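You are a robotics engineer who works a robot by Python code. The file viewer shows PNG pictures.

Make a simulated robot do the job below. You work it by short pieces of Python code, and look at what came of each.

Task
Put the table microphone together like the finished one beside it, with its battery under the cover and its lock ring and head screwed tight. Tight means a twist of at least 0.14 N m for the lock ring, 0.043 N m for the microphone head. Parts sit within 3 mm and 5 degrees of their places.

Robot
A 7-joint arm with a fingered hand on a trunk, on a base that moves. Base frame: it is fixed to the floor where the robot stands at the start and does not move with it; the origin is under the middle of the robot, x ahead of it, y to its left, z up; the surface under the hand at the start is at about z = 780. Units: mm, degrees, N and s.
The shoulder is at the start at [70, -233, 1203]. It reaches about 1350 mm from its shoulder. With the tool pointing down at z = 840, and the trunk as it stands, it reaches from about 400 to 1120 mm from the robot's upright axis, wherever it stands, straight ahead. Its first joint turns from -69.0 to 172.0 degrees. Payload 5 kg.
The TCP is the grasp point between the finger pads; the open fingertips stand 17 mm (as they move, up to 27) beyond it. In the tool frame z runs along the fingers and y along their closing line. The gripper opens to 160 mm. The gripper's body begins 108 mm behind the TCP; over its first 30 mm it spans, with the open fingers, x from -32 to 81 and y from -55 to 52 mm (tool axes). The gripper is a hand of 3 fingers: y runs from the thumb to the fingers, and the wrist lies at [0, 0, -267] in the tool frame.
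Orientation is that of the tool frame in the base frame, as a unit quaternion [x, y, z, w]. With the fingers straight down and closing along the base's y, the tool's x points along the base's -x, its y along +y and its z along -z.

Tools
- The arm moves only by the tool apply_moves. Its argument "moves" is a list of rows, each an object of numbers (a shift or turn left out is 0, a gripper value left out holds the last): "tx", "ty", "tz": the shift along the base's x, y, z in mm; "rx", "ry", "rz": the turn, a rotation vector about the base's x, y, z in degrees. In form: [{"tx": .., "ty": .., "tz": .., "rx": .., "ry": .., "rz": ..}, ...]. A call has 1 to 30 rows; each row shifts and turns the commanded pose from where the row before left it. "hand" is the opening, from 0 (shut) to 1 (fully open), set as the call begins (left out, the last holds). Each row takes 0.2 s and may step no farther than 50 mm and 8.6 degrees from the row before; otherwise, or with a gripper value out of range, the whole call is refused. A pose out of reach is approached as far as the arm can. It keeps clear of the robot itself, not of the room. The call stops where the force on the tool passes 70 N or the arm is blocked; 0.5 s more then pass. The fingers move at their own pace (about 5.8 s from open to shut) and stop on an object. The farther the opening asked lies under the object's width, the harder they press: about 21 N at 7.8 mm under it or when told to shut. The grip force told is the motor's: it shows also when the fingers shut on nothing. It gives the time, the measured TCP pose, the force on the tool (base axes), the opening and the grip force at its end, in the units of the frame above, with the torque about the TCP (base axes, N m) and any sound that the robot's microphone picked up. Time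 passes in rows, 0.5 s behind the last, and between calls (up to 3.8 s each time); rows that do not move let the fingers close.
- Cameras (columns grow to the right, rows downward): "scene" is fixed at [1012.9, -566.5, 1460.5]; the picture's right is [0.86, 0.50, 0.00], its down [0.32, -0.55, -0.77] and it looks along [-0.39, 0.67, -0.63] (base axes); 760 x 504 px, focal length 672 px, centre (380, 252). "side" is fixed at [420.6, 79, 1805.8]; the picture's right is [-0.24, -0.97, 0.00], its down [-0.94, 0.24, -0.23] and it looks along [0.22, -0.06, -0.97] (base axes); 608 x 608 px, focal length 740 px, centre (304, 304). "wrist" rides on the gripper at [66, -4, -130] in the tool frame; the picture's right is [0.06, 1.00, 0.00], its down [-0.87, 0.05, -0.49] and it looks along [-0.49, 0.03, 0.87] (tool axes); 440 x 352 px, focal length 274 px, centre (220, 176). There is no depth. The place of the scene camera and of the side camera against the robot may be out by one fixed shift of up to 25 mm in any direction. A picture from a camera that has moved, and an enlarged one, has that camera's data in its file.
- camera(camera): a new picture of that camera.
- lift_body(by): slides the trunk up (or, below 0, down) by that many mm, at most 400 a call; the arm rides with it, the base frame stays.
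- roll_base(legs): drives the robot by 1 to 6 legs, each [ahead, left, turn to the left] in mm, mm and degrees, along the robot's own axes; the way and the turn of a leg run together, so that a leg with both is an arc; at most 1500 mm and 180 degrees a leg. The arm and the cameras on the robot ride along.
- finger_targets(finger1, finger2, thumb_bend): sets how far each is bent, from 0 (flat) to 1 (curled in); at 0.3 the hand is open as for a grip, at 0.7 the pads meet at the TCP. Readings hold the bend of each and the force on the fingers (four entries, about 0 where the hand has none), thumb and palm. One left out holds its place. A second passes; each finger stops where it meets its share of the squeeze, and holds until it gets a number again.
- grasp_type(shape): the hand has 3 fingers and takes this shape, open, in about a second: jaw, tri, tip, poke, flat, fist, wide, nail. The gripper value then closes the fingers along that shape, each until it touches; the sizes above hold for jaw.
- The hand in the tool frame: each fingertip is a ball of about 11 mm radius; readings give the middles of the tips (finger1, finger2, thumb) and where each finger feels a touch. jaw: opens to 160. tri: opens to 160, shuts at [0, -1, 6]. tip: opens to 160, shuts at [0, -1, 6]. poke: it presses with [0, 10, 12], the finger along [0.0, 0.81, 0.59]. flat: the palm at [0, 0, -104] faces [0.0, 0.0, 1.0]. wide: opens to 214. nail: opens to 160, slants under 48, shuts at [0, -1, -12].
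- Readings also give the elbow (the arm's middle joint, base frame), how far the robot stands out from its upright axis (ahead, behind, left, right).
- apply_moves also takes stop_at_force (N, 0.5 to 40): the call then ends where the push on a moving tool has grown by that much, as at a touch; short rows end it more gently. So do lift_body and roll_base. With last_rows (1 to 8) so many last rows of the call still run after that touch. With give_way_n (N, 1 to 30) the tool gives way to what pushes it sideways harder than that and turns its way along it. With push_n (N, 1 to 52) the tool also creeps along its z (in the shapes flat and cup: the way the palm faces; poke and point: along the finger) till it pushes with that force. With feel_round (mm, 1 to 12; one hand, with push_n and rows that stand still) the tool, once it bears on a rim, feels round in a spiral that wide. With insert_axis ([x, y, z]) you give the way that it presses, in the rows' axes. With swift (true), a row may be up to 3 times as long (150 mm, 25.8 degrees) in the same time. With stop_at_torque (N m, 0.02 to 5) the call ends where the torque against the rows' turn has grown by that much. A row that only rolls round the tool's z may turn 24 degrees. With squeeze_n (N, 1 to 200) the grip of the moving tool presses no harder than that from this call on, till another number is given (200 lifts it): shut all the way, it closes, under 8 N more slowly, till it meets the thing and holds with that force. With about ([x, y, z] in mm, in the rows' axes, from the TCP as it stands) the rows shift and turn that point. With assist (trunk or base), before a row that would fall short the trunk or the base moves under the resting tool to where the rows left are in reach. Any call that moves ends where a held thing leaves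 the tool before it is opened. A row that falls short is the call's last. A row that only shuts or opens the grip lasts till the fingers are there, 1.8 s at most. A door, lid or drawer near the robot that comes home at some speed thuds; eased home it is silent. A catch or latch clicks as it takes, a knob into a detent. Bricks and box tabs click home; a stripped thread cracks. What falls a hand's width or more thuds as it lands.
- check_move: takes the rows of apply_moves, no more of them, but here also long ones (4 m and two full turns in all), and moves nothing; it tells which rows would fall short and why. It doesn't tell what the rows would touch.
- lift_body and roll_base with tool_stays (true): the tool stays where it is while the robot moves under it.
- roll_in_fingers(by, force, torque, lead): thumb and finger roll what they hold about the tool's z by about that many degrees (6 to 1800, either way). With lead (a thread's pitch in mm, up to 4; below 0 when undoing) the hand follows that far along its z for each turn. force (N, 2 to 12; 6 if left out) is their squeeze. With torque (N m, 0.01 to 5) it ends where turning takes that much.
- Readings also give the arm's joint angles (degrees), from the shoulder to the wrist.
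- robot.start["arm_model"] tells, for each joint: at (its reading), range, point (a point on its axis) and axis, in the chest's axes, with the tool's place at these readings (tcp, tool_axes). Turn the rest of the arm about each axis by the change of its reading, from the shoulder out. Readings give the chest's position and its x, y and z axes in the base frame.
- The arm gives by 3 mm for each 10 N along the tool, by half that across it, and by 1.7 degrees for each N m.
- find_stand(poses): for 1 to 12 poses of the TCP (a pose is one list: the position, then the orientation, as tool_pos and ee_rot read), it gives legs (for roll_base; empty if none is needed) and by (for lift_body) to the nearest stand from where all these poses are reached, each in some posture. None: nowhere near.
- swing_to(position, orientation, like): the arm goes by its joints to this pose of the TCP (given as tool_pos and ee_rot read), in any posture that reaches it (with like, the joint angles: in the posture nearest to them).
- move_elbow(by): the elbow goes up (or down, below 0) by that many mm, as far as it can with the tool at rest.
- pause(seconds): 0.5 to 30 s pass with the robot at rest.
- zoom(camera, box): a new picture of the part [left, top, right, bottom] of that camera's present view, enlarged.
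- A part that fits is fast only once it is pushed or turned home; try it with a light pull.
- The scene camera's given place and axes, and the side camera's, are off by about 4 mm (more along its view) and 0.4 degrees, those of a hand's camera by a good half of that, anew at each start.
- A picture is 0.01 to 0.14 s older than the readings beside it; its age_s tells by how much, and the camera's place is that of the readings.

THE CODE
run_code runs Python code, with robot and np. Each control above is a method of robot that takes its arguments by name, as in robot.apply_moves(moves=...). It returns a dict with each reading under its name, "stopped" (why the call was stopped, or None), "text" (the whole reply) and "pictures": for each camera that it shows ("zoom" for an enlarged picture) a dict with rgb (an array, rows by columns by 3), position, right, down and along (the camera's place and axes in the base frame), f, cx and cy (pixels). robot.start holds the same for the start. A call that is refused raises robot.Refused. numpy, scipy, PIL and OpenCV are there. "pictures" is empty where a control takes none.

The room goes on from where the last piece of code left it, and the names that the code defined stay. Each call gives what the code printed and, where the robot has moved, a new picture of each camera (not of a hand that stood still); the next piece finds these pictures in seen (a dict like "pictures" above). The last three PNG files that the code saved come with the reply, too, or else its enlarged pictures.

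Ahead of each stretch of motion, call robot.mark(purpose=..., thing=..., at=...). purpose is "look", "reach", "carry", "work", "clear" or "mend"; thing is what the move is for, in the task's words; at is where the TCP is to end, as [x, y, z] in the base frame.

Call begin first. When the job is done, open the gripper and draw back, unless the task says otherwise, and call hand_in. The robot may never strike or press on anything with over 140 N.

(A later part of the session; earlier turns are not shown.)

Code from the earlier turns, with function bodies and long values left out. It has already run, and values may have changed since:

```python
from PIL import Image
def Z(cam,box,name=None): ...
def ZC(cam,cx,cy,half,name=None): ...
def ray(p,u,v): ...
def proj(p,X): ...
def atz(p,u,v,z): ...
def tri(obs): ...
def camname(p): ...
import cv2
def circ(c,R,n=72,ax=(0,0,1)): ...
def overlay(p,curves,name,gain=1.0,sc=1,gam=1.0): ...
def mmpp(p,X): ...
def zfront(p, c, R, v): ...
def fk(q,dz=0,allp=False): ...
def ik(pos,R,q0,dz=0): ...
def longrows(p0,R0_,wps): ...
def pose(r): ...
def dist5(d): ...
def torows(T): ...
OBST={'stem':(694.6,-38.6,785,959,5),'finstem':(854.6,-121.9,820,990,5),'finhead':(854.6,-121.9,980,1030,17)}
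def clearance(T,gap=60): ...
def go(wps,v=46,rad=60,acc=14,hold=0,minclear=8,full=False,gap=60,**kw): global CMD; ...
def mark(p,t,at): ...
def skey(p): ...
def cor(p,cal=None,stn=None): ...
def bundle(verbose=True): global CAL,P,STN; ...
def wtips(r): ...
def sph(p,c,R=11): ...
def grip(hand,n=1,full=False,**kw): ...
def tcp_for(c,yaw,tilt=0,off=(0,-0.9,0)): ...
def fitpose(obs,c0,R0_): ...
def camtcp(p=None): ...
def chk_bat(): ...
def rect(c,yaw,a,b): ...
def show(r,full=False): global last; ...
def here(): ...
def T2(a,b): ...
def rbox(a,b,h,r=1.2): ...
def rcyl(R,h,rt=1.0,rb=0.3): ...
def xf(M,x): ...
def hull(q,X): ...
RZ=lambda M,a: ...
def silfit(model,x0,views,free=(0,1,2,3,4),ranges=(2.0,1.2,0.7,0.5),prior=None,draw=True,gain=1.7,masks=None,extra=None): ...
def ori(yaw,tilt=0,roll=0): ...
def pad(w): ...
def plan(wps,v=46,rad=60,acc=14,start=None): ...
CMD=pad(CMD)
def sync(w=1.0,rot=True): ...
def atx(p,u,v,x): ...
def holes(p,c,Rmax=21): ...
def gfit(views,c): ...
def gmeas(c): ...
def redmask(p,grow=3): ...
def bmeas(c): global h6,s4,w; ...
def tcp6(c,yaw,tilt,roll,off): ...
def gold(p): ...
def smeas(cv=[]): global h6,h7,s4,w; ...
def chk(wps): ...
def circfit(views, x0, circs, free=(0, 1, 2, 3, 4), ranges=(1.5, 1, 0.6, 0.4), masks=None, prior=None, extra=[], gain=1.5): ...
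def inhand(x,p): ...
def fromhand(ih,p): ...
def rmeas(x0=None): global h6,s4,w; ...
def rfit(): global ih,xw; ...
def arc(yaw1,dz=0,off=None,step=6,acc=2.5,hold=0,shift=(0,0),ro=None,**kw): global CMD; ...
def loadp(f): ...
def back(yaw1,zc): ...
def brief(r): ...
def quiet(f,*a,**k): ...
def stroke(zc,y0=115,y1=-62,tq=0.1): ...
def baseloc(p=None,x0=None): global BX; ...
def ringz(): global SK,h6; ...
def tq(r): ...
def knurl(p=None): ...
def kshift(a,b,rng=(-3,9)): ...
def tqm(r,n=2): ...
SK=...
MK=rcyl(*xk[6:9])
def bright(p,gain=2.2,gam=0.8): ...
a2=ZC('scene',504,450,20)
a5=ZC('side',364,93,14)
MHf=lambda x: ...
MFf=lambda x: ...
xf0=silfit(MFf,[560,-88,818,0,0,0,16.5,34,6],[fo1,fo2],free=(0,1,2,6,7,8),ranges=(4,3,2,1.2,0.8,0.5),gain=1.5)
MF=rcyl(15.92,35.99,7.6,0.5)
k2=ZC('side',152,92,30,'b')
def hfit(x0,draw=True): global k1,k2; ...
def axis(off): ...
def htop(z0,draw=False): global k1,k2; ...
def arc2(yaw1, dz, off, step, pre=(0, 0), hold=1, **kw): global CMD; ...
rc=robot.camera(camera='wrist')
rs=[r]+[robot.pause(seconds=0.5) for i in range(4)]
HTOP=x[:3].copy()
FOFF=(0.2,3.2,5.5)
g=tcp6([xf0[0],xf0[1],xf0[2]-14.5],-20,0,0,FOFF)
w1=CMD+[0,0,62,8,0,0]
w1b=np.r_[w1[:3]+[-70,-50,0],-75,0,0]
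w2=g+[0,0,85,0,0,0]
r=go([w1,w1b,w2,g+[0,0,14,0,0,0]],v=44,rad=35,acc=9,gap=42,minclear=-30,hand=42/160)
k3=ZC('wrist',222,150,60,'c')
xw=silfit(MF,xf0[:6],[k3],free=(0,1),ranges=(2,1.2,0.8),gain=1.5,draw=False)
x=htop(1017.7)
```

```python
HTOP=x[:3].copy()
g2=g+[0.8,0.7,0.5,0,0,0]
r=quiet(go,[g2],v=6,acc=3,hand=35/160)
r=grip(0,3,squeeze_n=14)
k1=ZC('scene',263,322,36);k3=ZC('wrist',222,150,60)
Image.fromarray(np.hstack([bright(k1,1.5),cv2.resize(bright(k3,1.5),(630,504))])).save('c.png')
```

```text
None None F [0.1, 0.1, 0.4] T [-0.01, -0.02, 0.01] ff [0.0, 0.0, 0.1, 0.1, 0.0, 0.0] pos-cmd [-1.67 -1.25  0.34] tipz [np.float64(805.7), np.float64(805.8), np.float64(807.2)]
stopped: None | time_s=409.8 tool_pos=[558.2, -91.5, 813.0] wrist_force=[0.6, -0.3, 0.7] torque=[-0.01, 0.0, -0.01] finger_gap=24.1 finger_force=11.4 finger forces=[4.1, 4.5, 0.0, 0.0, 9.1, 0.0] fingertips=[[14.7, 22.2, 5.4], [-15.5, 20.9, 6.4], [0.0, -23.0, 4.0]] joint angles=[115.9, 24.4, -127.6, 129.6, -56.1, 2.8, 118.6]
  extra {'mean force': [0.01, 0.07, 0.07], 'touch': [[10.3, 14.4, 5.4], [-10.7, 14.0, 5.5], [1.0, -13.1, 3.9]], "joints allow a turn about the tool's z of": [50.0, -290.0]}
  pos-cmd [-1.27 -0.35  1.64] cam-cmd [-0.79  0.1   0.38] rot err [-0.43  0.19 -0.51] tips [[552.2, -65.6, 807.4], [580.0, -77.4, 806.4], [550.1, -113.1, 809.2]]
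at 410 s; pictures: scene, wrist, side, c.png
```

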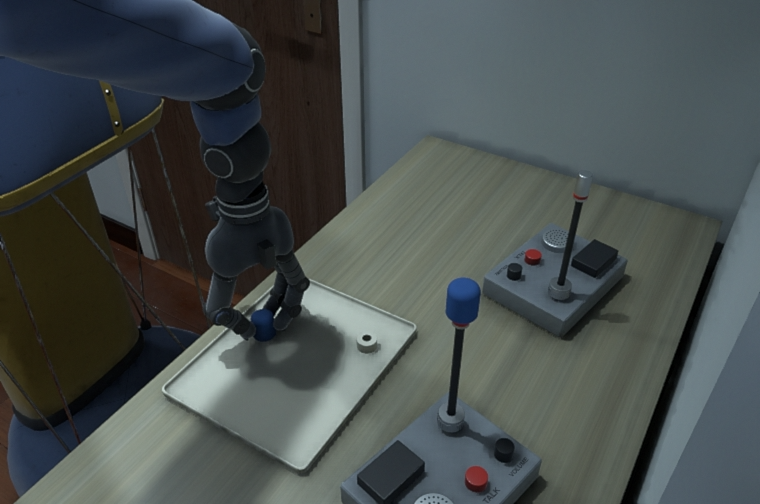

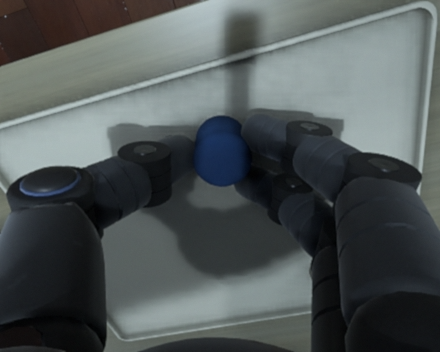

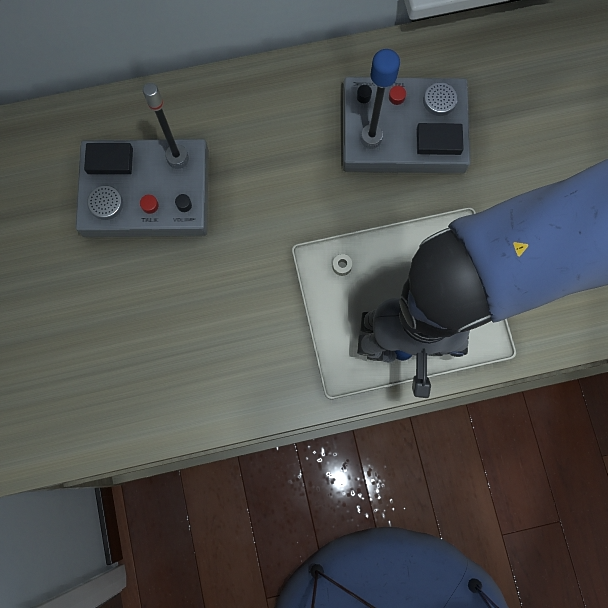

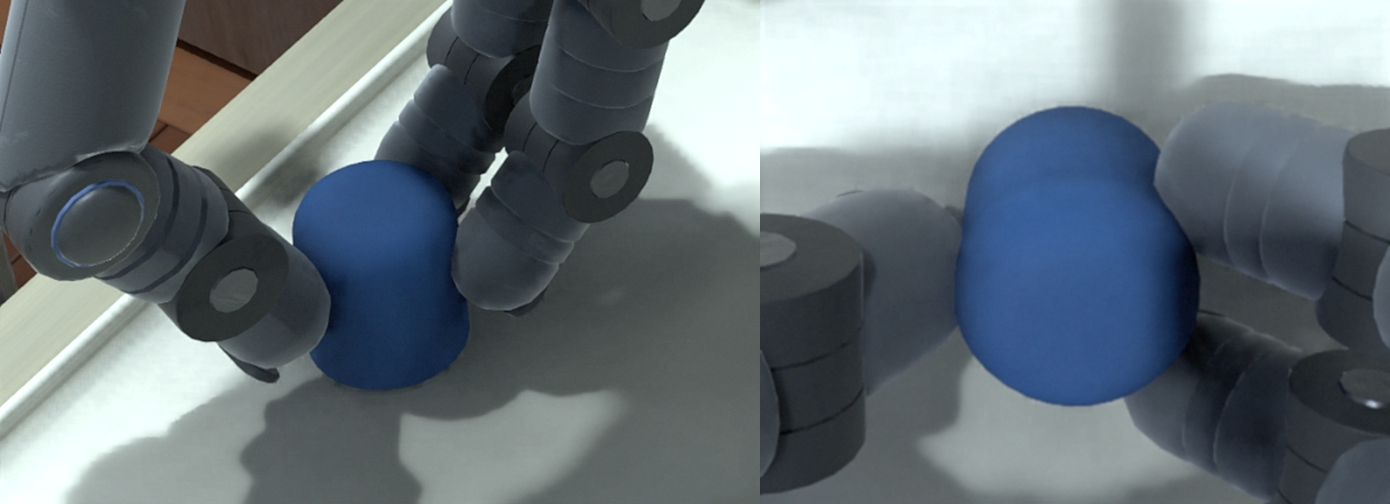

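```python
FT=np.array([0.2,2.3,-7.5])
t=tcp6([HTOP[0],HTOP[1],HTOP[2]+7+36],-20,0,0,FT)
mark('carry','foam cap',t)
w1=CMD+[0,0,110,0,0,0];w2=t+[-14,-10,34,0,0,0]
T=plan([w1,w2,t],40,45,6);print(np.round([[np.hypot(*(a[:2]-t[:2])),a[2]-28.5-HTOP[2]] for a in T[-9:]],1).tolist())
r=go([w1,w2,t],v=40,rad=45,acc=6,gap=25,minclear=0)
def ffit(x0,free=(0,1,2,3,4)):
    global k1,k2
    k1=ZC('scene',587,168,36);k2=ZC('side',148,84,34)
    def blue(p):
        I=p['rgb'].astype(float);m=(I[...,2]>1.9*I[...,0])&(I[...,2]>22)
        m=cv2.morphologyEx(m.astype(np.uint8),cv2.MORPH_OPEN,np.ones((7,7),np.uint8))
        m=cv2.dilate(m,np.ones((5,5),np.uint8))>0
        return lambda u,v:m[np.clip(v.astype(int),0,m.shape[0]-1),np.clip(u.astype(int),0,m.shape[1]-1)]
    x=silfit(MF,x0,[k1,k2],free=free,ranges=(2.5,1.5,0.8,0.5,0.35),masks=[blue(k1),blue(k2)],gain=2.0,prior=[3,3,3,3,3,3])
    i1=np.array(Image.open('a.png'));i2=np.array(Image.open('b.png'))
    import os;os.remove('a.png');os.remove('b.png')
    Image.fromarray(np.hstack([i1,cv2.resize(i2,(504,504))])).save('c.png')
    print('bottom-headtop',xf(np.array([[0,0,-36.]]),x)[0]-HTOP,'top',x[2]);return x
xF=ffit([*(here()+ori(*CMD[3:])@FT),0,0,0])
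```

```text
[[155.1, -17.3], [120.0, -2.4], [85.7, 12.0], [56.8, 24.3], [32.2, 31.7], [12.9, 29.1], [5.2, 17.2], [1.3, 9.6], [0.0, 7.0]]
rows 21 clear {'finstem': 143.2, 'finhead': 120.7, 'stem': -0.7}
Traceback (most recent call last):
  File "code131", line 6, in <module>
    r=go([w1,w2,t],v=40,rad=45,acc=6,gap=25,minclear=0)
  File "code13", line 57, in go
    assert min(cl.values())>=minclear,cl
           ^^^^^^^^^^^^^^^^^^^^^^^^^^
AssertionError: {'finstem': 143.2, 'finhead': 120.7, 'stem': -0.7}
at 410 s; pictures: none, as the robot has not moved
```

```python
print([round(float(clearance(T[i:i+2],25)['stem']),1) for i in range(len(T)-9,len(T)-1)])
r=go([w1,w2,t],v=40,rad=45,acc=6,gap=25,minclear=-5)
def ffit(x0,free=(0,1,2,3,4)):
    global k1,k2
    k1=ZC('scene',587,168,36);k2=ZC('side',148,84,34)
    def blue(p):
        I=p['rgb'].astype(float);m=(I[...,2]>1.9*I[...,0])&(I[...,2]>22)
        m=cv2.morphologyEx(m.astype(np.uint8),cv2.MORPH_OPEN,np.ones((7,7),np.uint8))
        m=cv2.dilate(m,np.ones((5,5),np.uint8))>0
        return lambda u,v:m[np.clip(v.astype(int),0,m.shape[0]-1),np.clip(u.astype(int),0,m.shape[1]-1)]
    x=silfit(MF,x0,[k1,k2],free=free,ranges=(2.5,1.5,0.8,0.5,0.35),masks=[blue(k1),blue(k2)],gain=2.0,prior=[3,3,3,3,3,3])
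    i1=np.array(Image.open('a.png'));i2=np.array(Image.open('b.png'))
    import os;os.remove('a.png');os.remove('b.png')
    Image.fromarray(np.hstack([i1,cv2.resize(i2,(504,504))])).save('c.png')
    print('bottom-headtop',xf(np.array([[0,0,-36.]]),x)[0]-HTOP,'top',x[2]);return x
xF=ffit([*(here()+ori(*CMD[3:])@FT),0,0,0])
```

```text
[59.2, 27.5, 16.6, 17.0, 21.3, 9.5, 1.8, -0.7]
rows 21 clear {'finstem': 143.2, 'finhead': 120.7, 'stem': -0.7}
stopped: None | time_s=414.4 tool_pos=[892.2, 148.8, 1051.8] wrist_force=[1.0, -0.5, 0.4] torque=[0.01, -0.01, 0.02] finger_gap=23.0 finger_force=13.8 finger forces=[5.6, 5.5, 0.0, 0.0, 11.4, 0.1] fingertips=[[14.7, 22.2, 5.4], [-14.9, 20.2, 6.1], [0.0, -23.0, 4.0]] joint angles=[122.9, -6.7, -128.6, 65.5, -64.9, 46.5, 91.7]
  extra {'touch': [[11.2, 14.3, 6.9], [-10.1, 13.6, 6.7], [1.4, -13.9, 3.7]], "joints allow a turn about the tool's z of": [90.0, -280.0]}
  pos-cmd [-0.02  0.77 -1.46] cam-cmd [-0.89 -0.44 -0.51] rot err [-0.54  0.21 -0.51] tips [[886.2, 174.7, 1046.2], [913.2, 162.4, 1045.5], [884.1, 127.2, 1048.0]]
fit [ 890.3   150.75 1060.28   -0.59    0.05    0.  ] n [120, 129] med 0.055
bottom-headtop [-2.55  0.13  6.52] top 1060.282469281803
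at 414 s; pictures: scene, wrist, side, c.png
```

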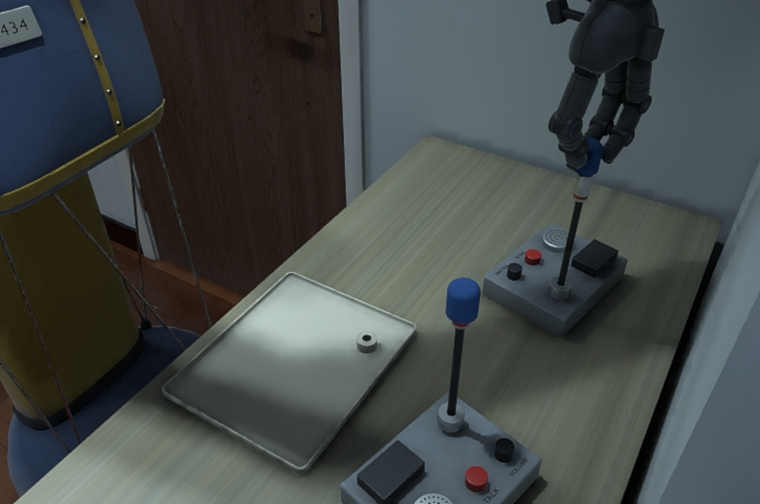

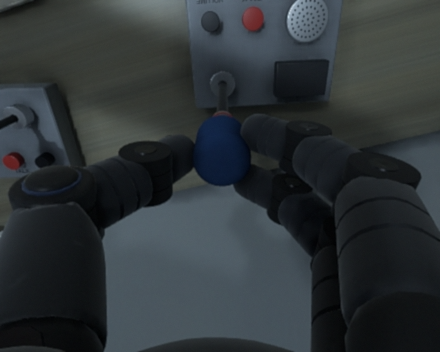

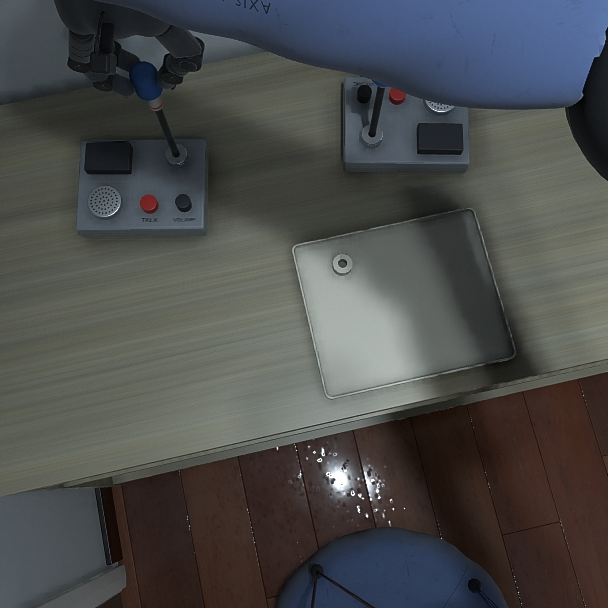

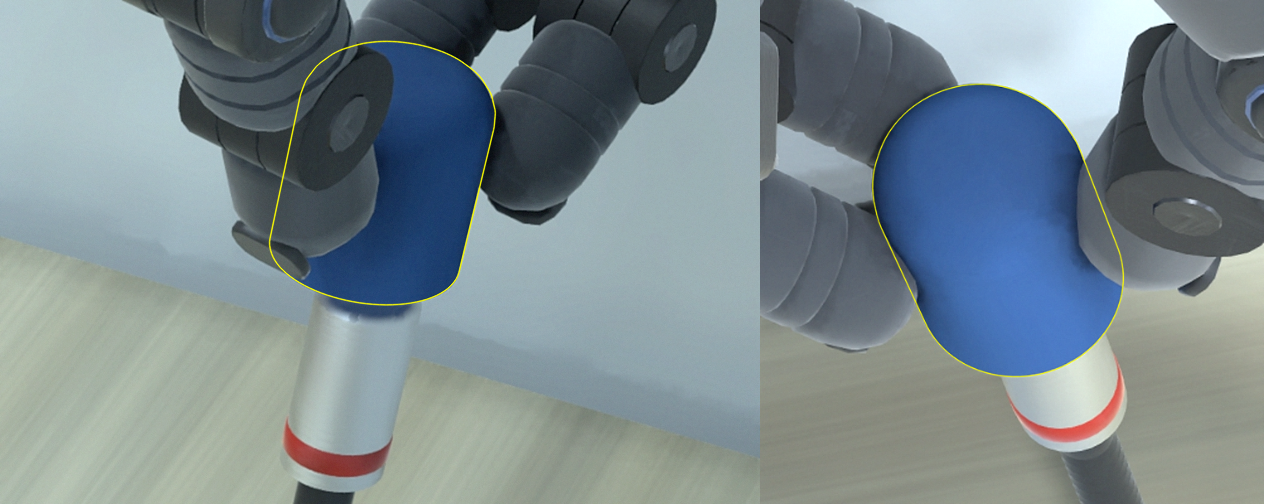

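```python
d=np.array([2.4,-0.2,-5.3,0,0,0])
r=quiet(go,[CMD+d],v=3,acc=2,gap=25,minclear=-40)
xF=ffit(xF+d)
e=xf(np.array([[0,0,-36.]]),xF)[0]-HTOP
if np.hypot(*e[:2])<0.7:
    C0=CMD.copy();z0=xF[2]
    w1=CMD+[-0.7*e[0],-0.7*e[1],-1.5,0,0,0];w2=w1+[0,-0.2,-(z0-1032.4-1.5)-0.5,0,0,0]
    mark('work','foam cap',w2)
    r=go([w1,w2],v=1.8,rad=1,acc=0.6,hold=2,gap=25,minclear=-60,stop_at_force=9)
    xF=ffit(np.r_[HTOP[:2],z0+here()[2]-C0[2]+0.8,0,0,0])
```

```text
None None F [-0.3, 0.1, 0.6] T [0.01, 0.03, -0.03] ff [5.5, 5.6, 0.0, 0.1, 11.3, 0.1] pos-cmd [-0.82 -0.03  0.64] tipz [np.float64(1043.0), np.float64(1042.3), np.float64(1044.8)]
fit [ 891.92  151.18 1056.44   -0.59   -0.01    0.  ] n [117, 131] med 0.05
bottom-headtop [-0.89  0.55  2.68] top 1056.4428191546622
at 415 s; pictures: scene, wrist, side, c.png
```

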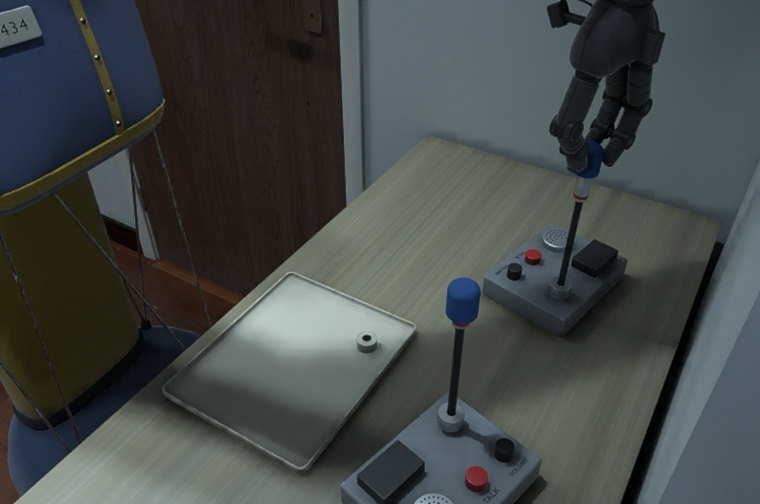

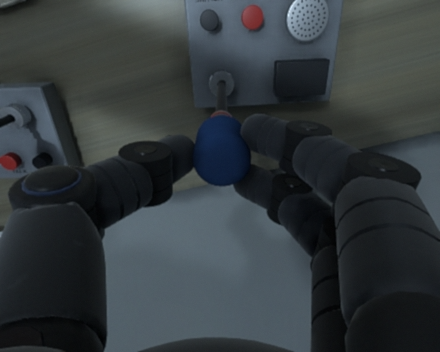

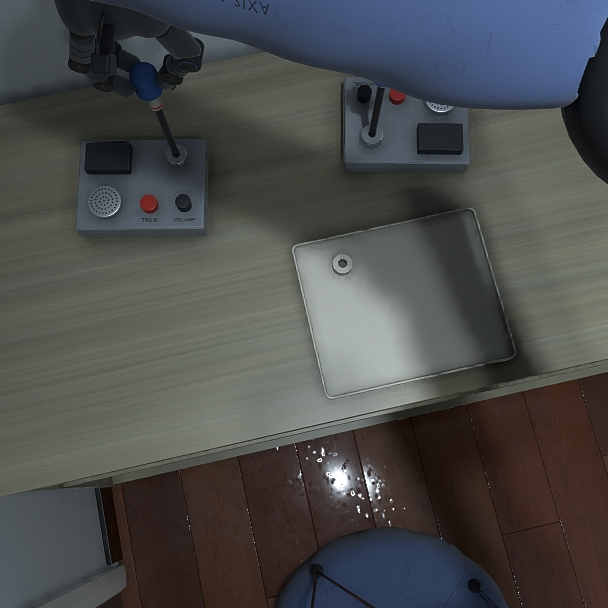

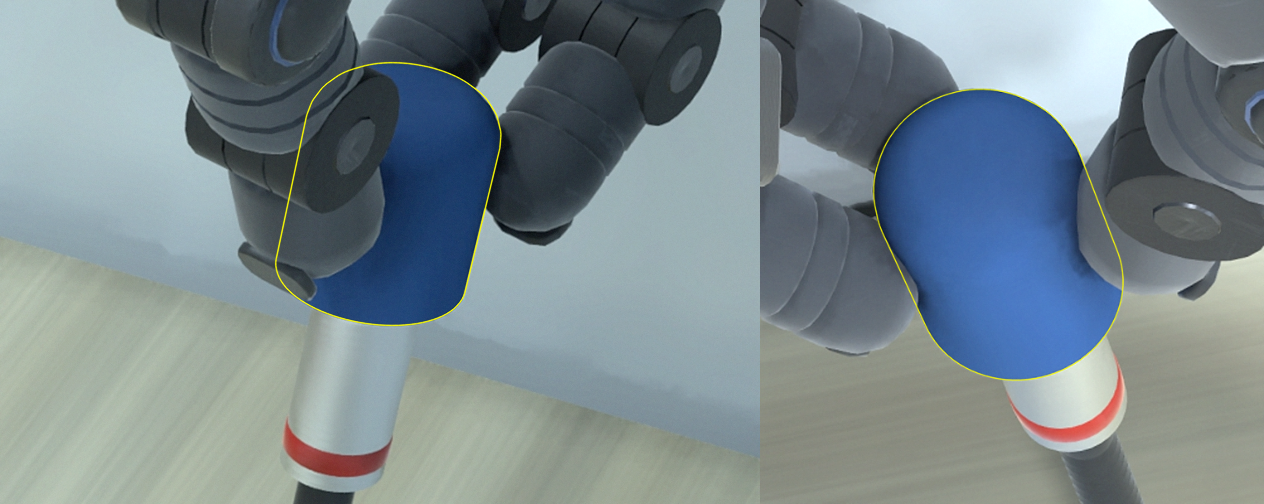

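```python
C0=CMD.copy();z0=xF[2]
w1=CMD+[0.8,-0.5,-1.8,0,0,0];w2=w1+[0,-0.2,-(z0-1032.4-1.8),0,0,0]
mark('work','foam cap',w2)
r=go([w1,w2],v=1.8,rad=1,acc=0.6,hold=2,gap=25,minclear=-60,stop_at_force=8)
xF=ffit(np.r_[HTOP[:2],z0+here()[2]-C0[2]-0.5,0,0,0])
```

```text
rows 17 clear {'finstem': 209.2, 'finhead': 189.8, 'stem': -9.0}
stopped: None | time_s=419.4 tool_pos=[894.9, 147.6, 1025.5] wrist_force=[-3.1, 0.4, 2.4] torque=[0.02, -0.01, -0.01] finger_gap=22.9 finger_force=13.8 finger forces=[6.3, 5.3, 0.0, 0.1, 11.4, 0.0] fingertips=[[14.7, 22.2, 5.4], [-14.9, 20.2, 6.1], [0.0, -23.0, 4.0]] joint angles=[120.8, -6.4, -128.2, 65.8, -64.3, 44.3, 92.2]
  extra {'mean force': [-2.53, 1.31, 1.24], 'touch': [[10.9, 15.0, 5.8], [-10.5, 12.2, 6.2], [2.6, -14.5, 4.6]], "joints allow a turn about the tool's z of": [90.0, -280.0], 'heard': 'snap'}
  pos-cmd [-0.52  0.47  1.58] cam-cmd [-1.    0.76 -0.22] rot err [-0.41  0.31 -0.51] tips [[888.9, 173.5, 1019.9], [915.9, 161.3, 1019.2], [886.8, 126.0, 1021.7]]
fit [ 893.07  150.02 1032.47    0.24    0.21    0.  ] n [121, 123] med 0.06
bottom-headtop [  0.12  -0.09 -21.3 ] top 1032.466196505438
at 419 s; pictures: scene, wrist, side, c.png
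```

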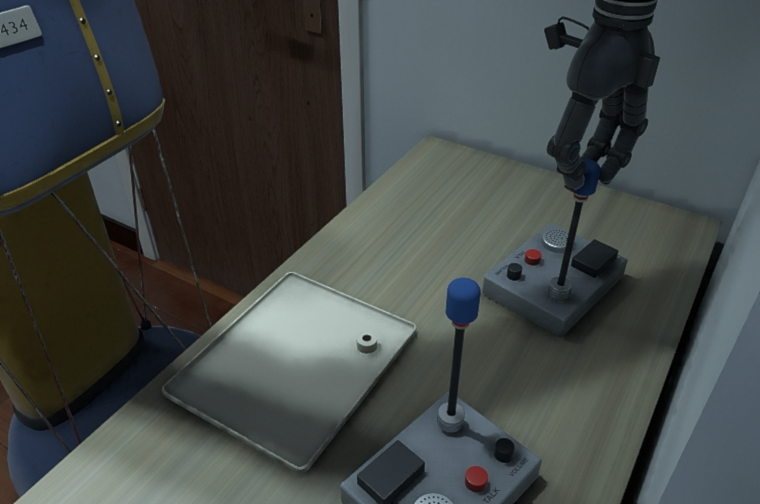

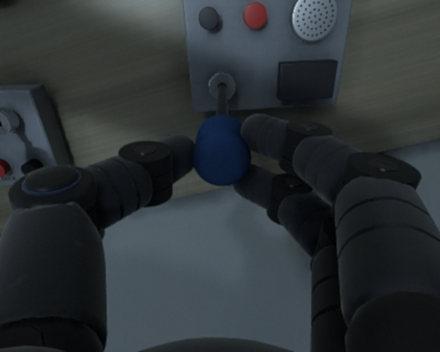

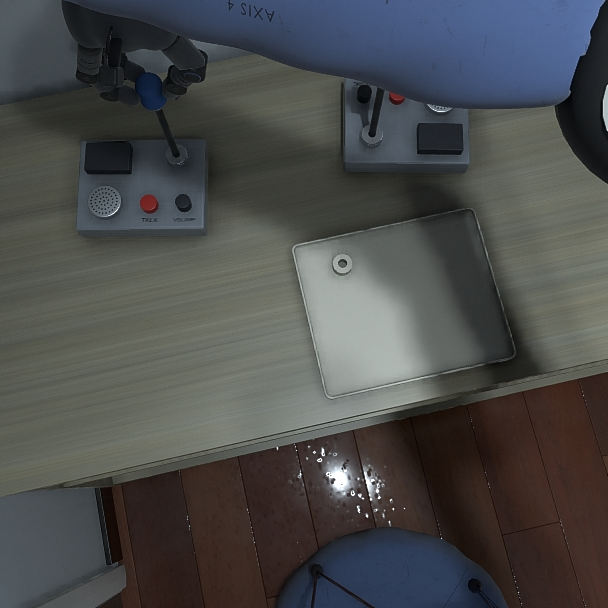

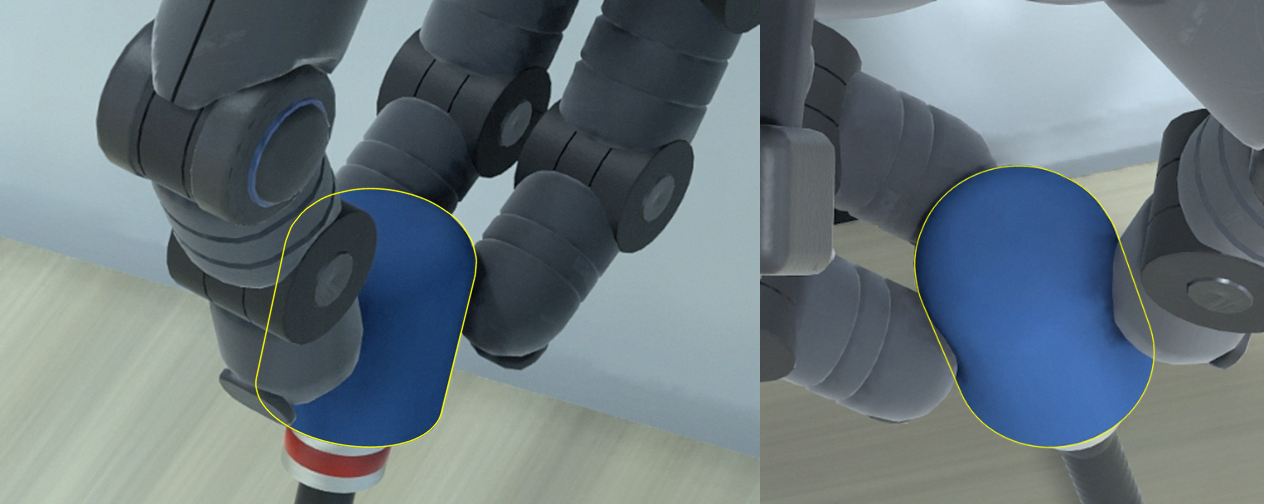

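```python
r=go([CMD+[-0.6,0.3,1.1,0,0,0]],v=1.0,acc=1,hold=3,gap=25,minclear=-60)
xF=ffit(xF)
```

```text
rows 3 clear {'finstem': 209.2, 'finhead': 189.8, 'stem': -9.0}
stopped: None | time_s=420.7 tool_pos=[894.9, 147.7, 1025.6] wrist_force=[-2.5, 0.2, 0.7] torque=[0.01, 0.03, -0.03] finger_gap=22.6 finger_force=14.0 finger forces=[6.3, 5.2, 0.1, 0.0, 11.4, 0.0] fingertips=[[14.7, 22.2, 5.4], [-14.9, 20.2, 6.1], [0.0, -23.0, 4.0]] joint angles=[120.8, -6.4, -128.2, 65.7, -64.3, 44.3, 92.2]
  extra {'mean force': [-2.15, 0.74, 1.0], 'touch': [[11.8, 15.1, 6.8], [-10.4, 12.9, 7.0], [1.2, -14.1, 4.0]], "joints allow a turn about the tool's z of": [90.0, -280.0]}
  pos-cmd [0.08 0.27 0.58] cam-cmd [-0.3   0.56 -1.22] rot err [-0.41  0.31 -0.51] tips [[888.9, 173.6, 1020.0], [915.9, 161.4, 1019.3], [886.8, 126.1, 1021.8]]
fit [ 893.11  150.09 1032.47    0.17    0.25    0.  ] n [120, 125] med 0.055
bottom-headtop [  0.14  -0.06 -21.29] top 1032.4741426811438
at 421 s; pictures: scene, wrist, side, c.png
```

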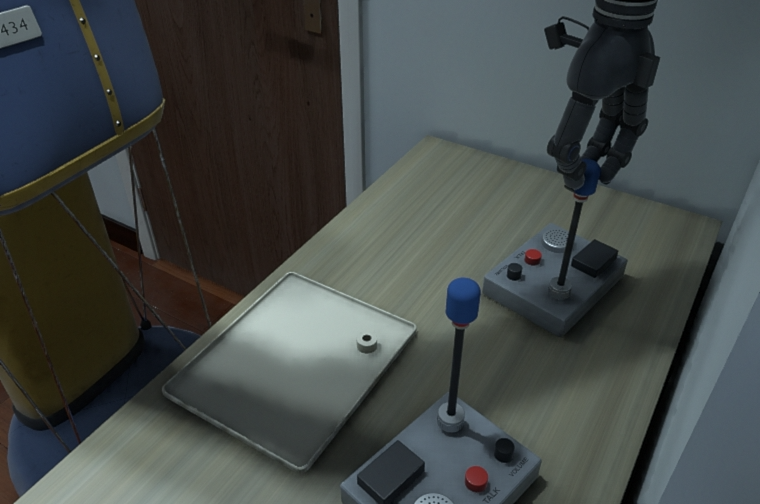

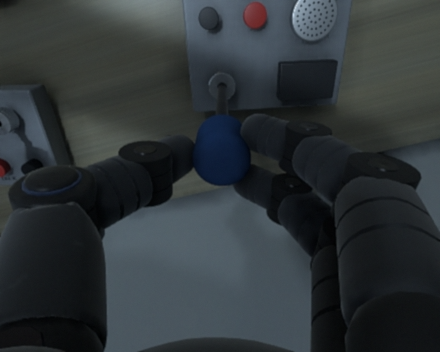

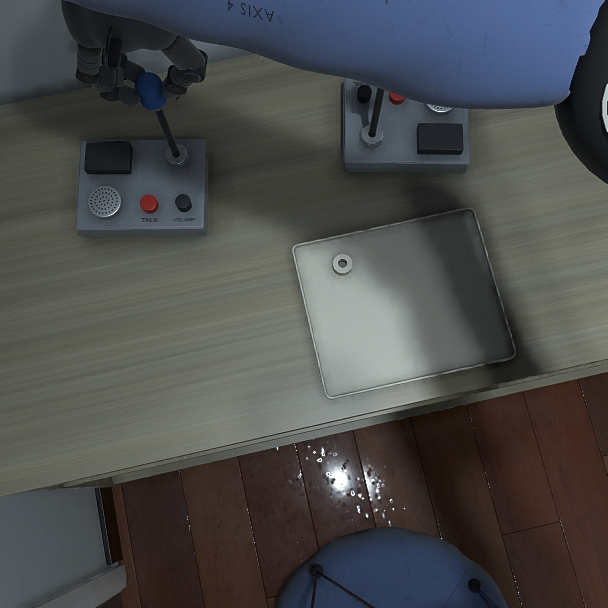

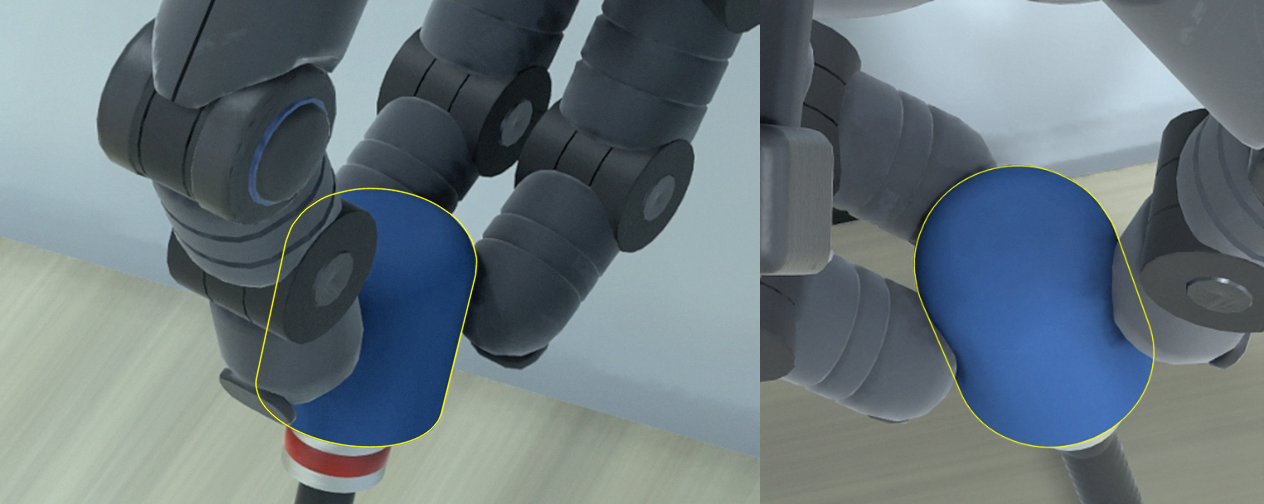

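```python
r=go([CMD+[-0.3,0.1,0.9,0,0,0]],v=1.0,acc=1,hold=3,gap=25,minclear=-60)
xF=ffit(xF)
```

```text
rows 2 clear {'finstem': 209.6, 'finhead': 190.0, 'stem': -9.0}
stopped: None | time_s=422.2 tool_pos=[893.0, 147.2, 1025.3] wrist_force=[0.0, -0.2, -1.8] torque=[0.0, 0.01, 0.0] finger_gap=23.6 finger_force=10.3 finger forces=[4.5, 4.3, 0.1, 0.0, 8.4, 0.0] fingertips=[[14.7, 22.2, 5.4], [-14.9, 20.2, 6.1], [0.0, -23.0, 4.0]] joint angles=[120.9, -6.3, -128.1, 66.0, -64.4, 44.1, 92.3]
  extra {'mean force': [0.24, -0.2, -1.51], 'touch': [[11.0, 14.8, 6.0], [-10.1, 13.6, 5.9], [0.9, -14.4, 3.5]], "joints allow a turn about the tool's z of": [90.0, -280.0]}
  pos-cmd [-1.52 -0.33 -0.62] cam-cmd [-0.74 -0.18 -1.39] rot err [-0.43  0.19 -0.51] tips [[887.0, 173.1, 1019.7], [914.0, 160.9, 1019.0], [884.9, 125.6, 1021.5]]
fit [ 892.6   150.24 1032.49    0.06   -0.03    0.  ] n [120, 123] med 0.057
bottom-headtop [ -0.2    0.03 -21.27] top 1032.4935315069106
at 422 s; pictures: scene, wrist, side, c.png
```

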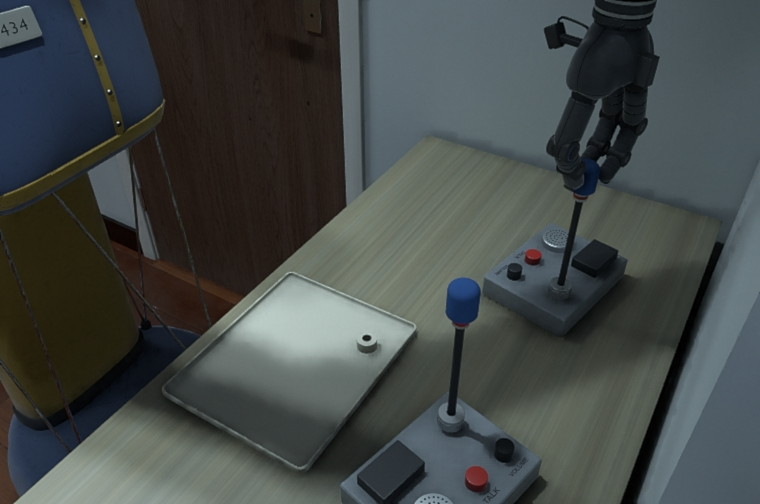

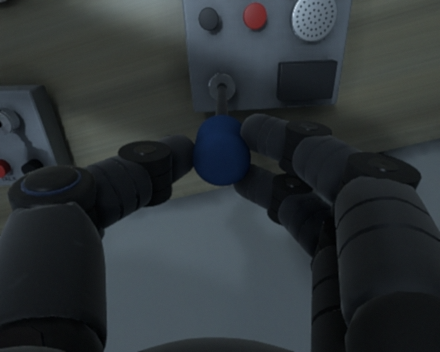

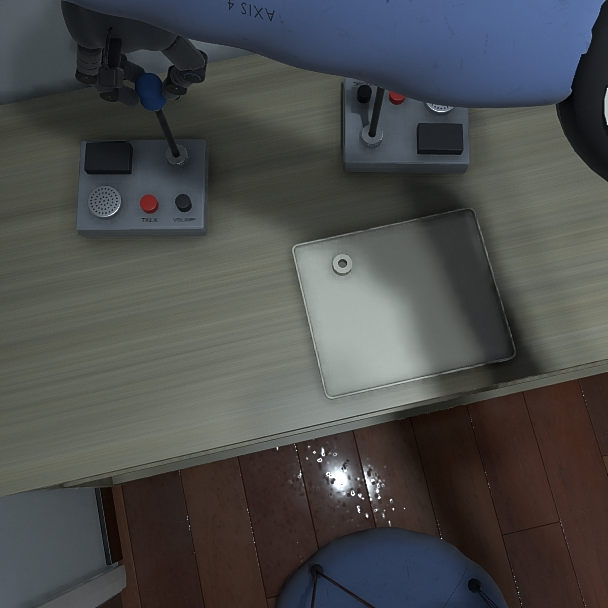

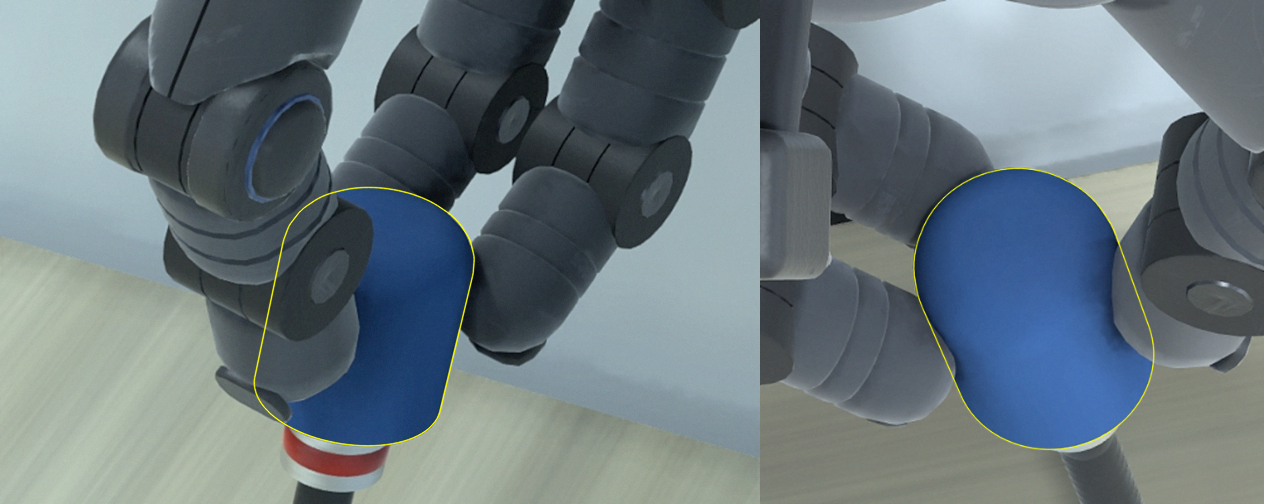

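```python
end=np.array([720,20,1110,-20,0,0.])
mark('clear','foam cap',end)
r=quiet(grip,42/160,1)
r=go([CMD+[0,0,80,0,0,0],end],v=36,rad=35,acc=8,gap=60,minclear=-60,hand=0.7)
e1=ZC('scene',556,250,95);e2=ZC('side',143,160,92)
Image.fromarray(bright(e1,1.6,0.9)).save('d.png');Image.fromarray(bright(e2,1.6,0.9)).save('e.png')
xF=ffit(xF)
a1=ZC('scene',514,272,18);a4=ZC('side',183,203,16)
xkk=silfit(MK,[824.3,156.5,835.8,0,0,0],[a1,a4],draw=False)
xkf=silfit(MK,[923.7,-129.7,836.2,0,0,0],[a2,a5],draw=False)
baseloc();
```

```text
None None F [-0.3, 0.1, 0.9] T [0.01, 0.03, 0.06] ff [0.0, 0.0, 0.1, 0.1, 0.0, 0.0] pos-cmd [-1.62 -0.23 -0.12] tipz [np.float64(1019.7), np.float64(1019.8), np.float64(1021.2)]
rows 13 clear {'finstem': 158.8, 'finhead': 128.2, 'stem': -9.0}
stopped: None | time_s=426.4 tool_pos=[717.9, 22.1, 1109.7] wrist_force=[0.2, 0.9, 0.2] torque=[0.0, -0.02, 0.0] finger_gap=107.7 finger_force=0.0 finger forces=[0.0, 0.1, 0.0, 0.0, 0.0, 0.1] fingertips=[[15.1, 65.3, 6.5], [-15.3, 65.7, 6.7], [0.2, -67.5, 5.2]] joint angles=[133.2, 14.2, -118.6, 101.6, -66.1, 37.4, 105.0]
  extra {"joints allow a turn about the tool's z of": [70.0, -290.0]}
  pos-cmd [-2.1  2.1 -0.3] cam-cmd [-1.42  1.44 -0.76] rot err [-0.43  0.19 -0.51] tips [[726.6, 88.5, 1102.7], [755.2, 78.2, 1102.5], [694.0, -41.1, 1105.1]]
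fit [ 892.72  150.21 1032.43    0.04    0.06    0.  ] n [188, 179] med 0.06
bottom-headtop [ -0.13  -0.02 -21.34] top 1032.4286827486771
fit [824.57 156.19 835.99  -0.06   0.33   0.  ] n [102, 108] med 0.045
fit [ 923.88 -129.87  835.91    0.69    1.      0.  ] n [97, 110] med 0.063
base [-2.04 -0.21 -1.04] rms 0.018 socket [892.81 150.15 832.82] vol [824.43 156.11 828.19]
at 426 s; pictures: scene, wrist, side, d.png, e.png, c.png
```

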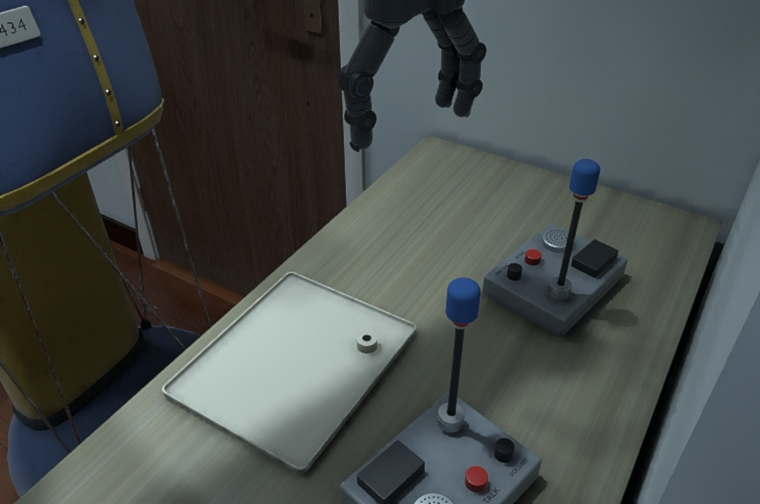

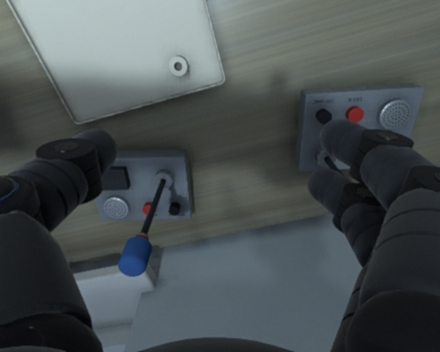

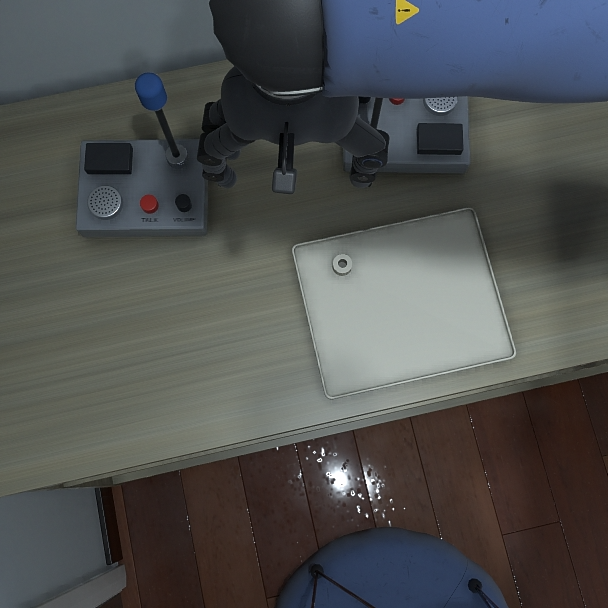

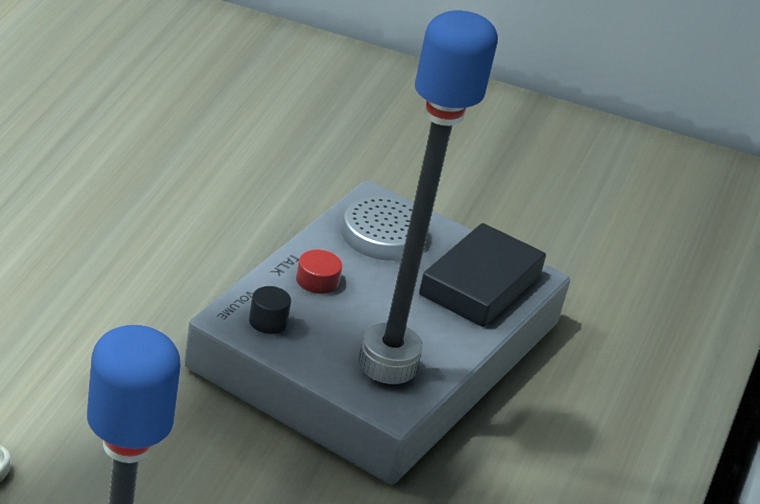

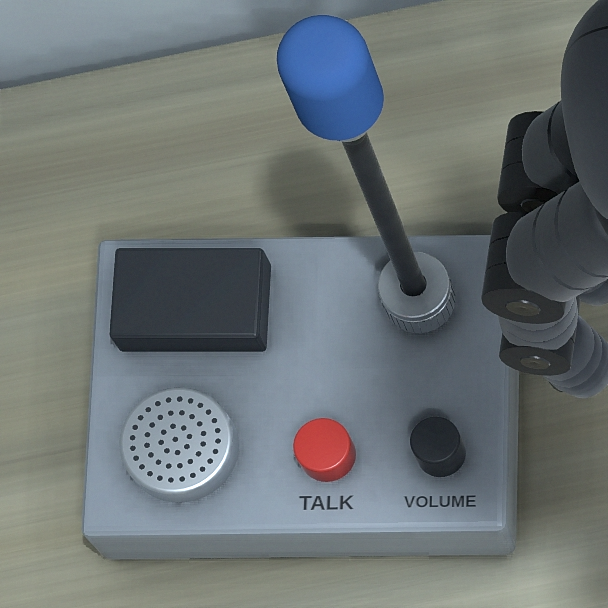

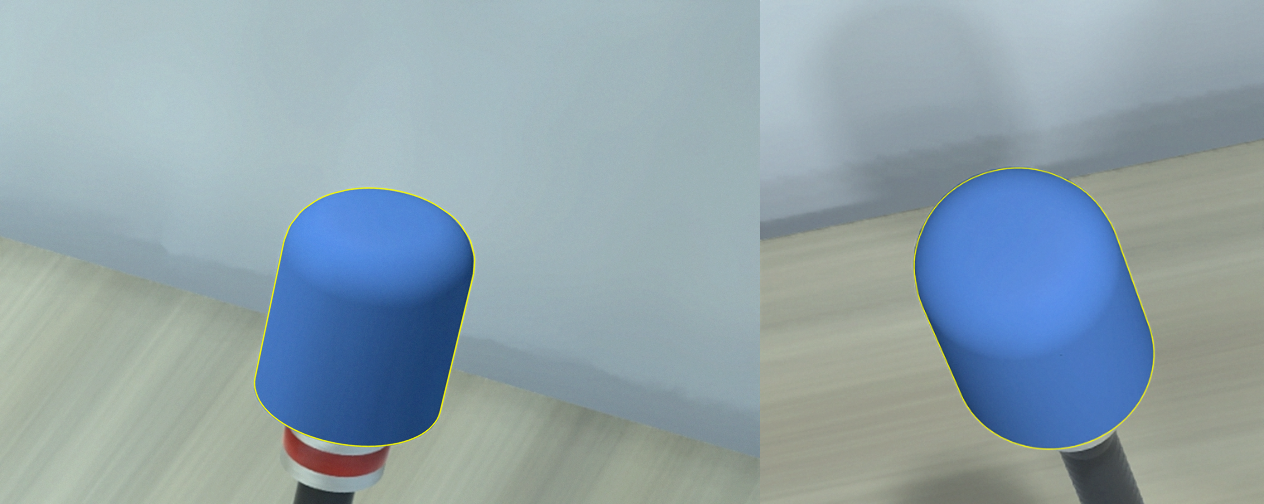

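Request:
hand_in()

```text
Handed in.
```

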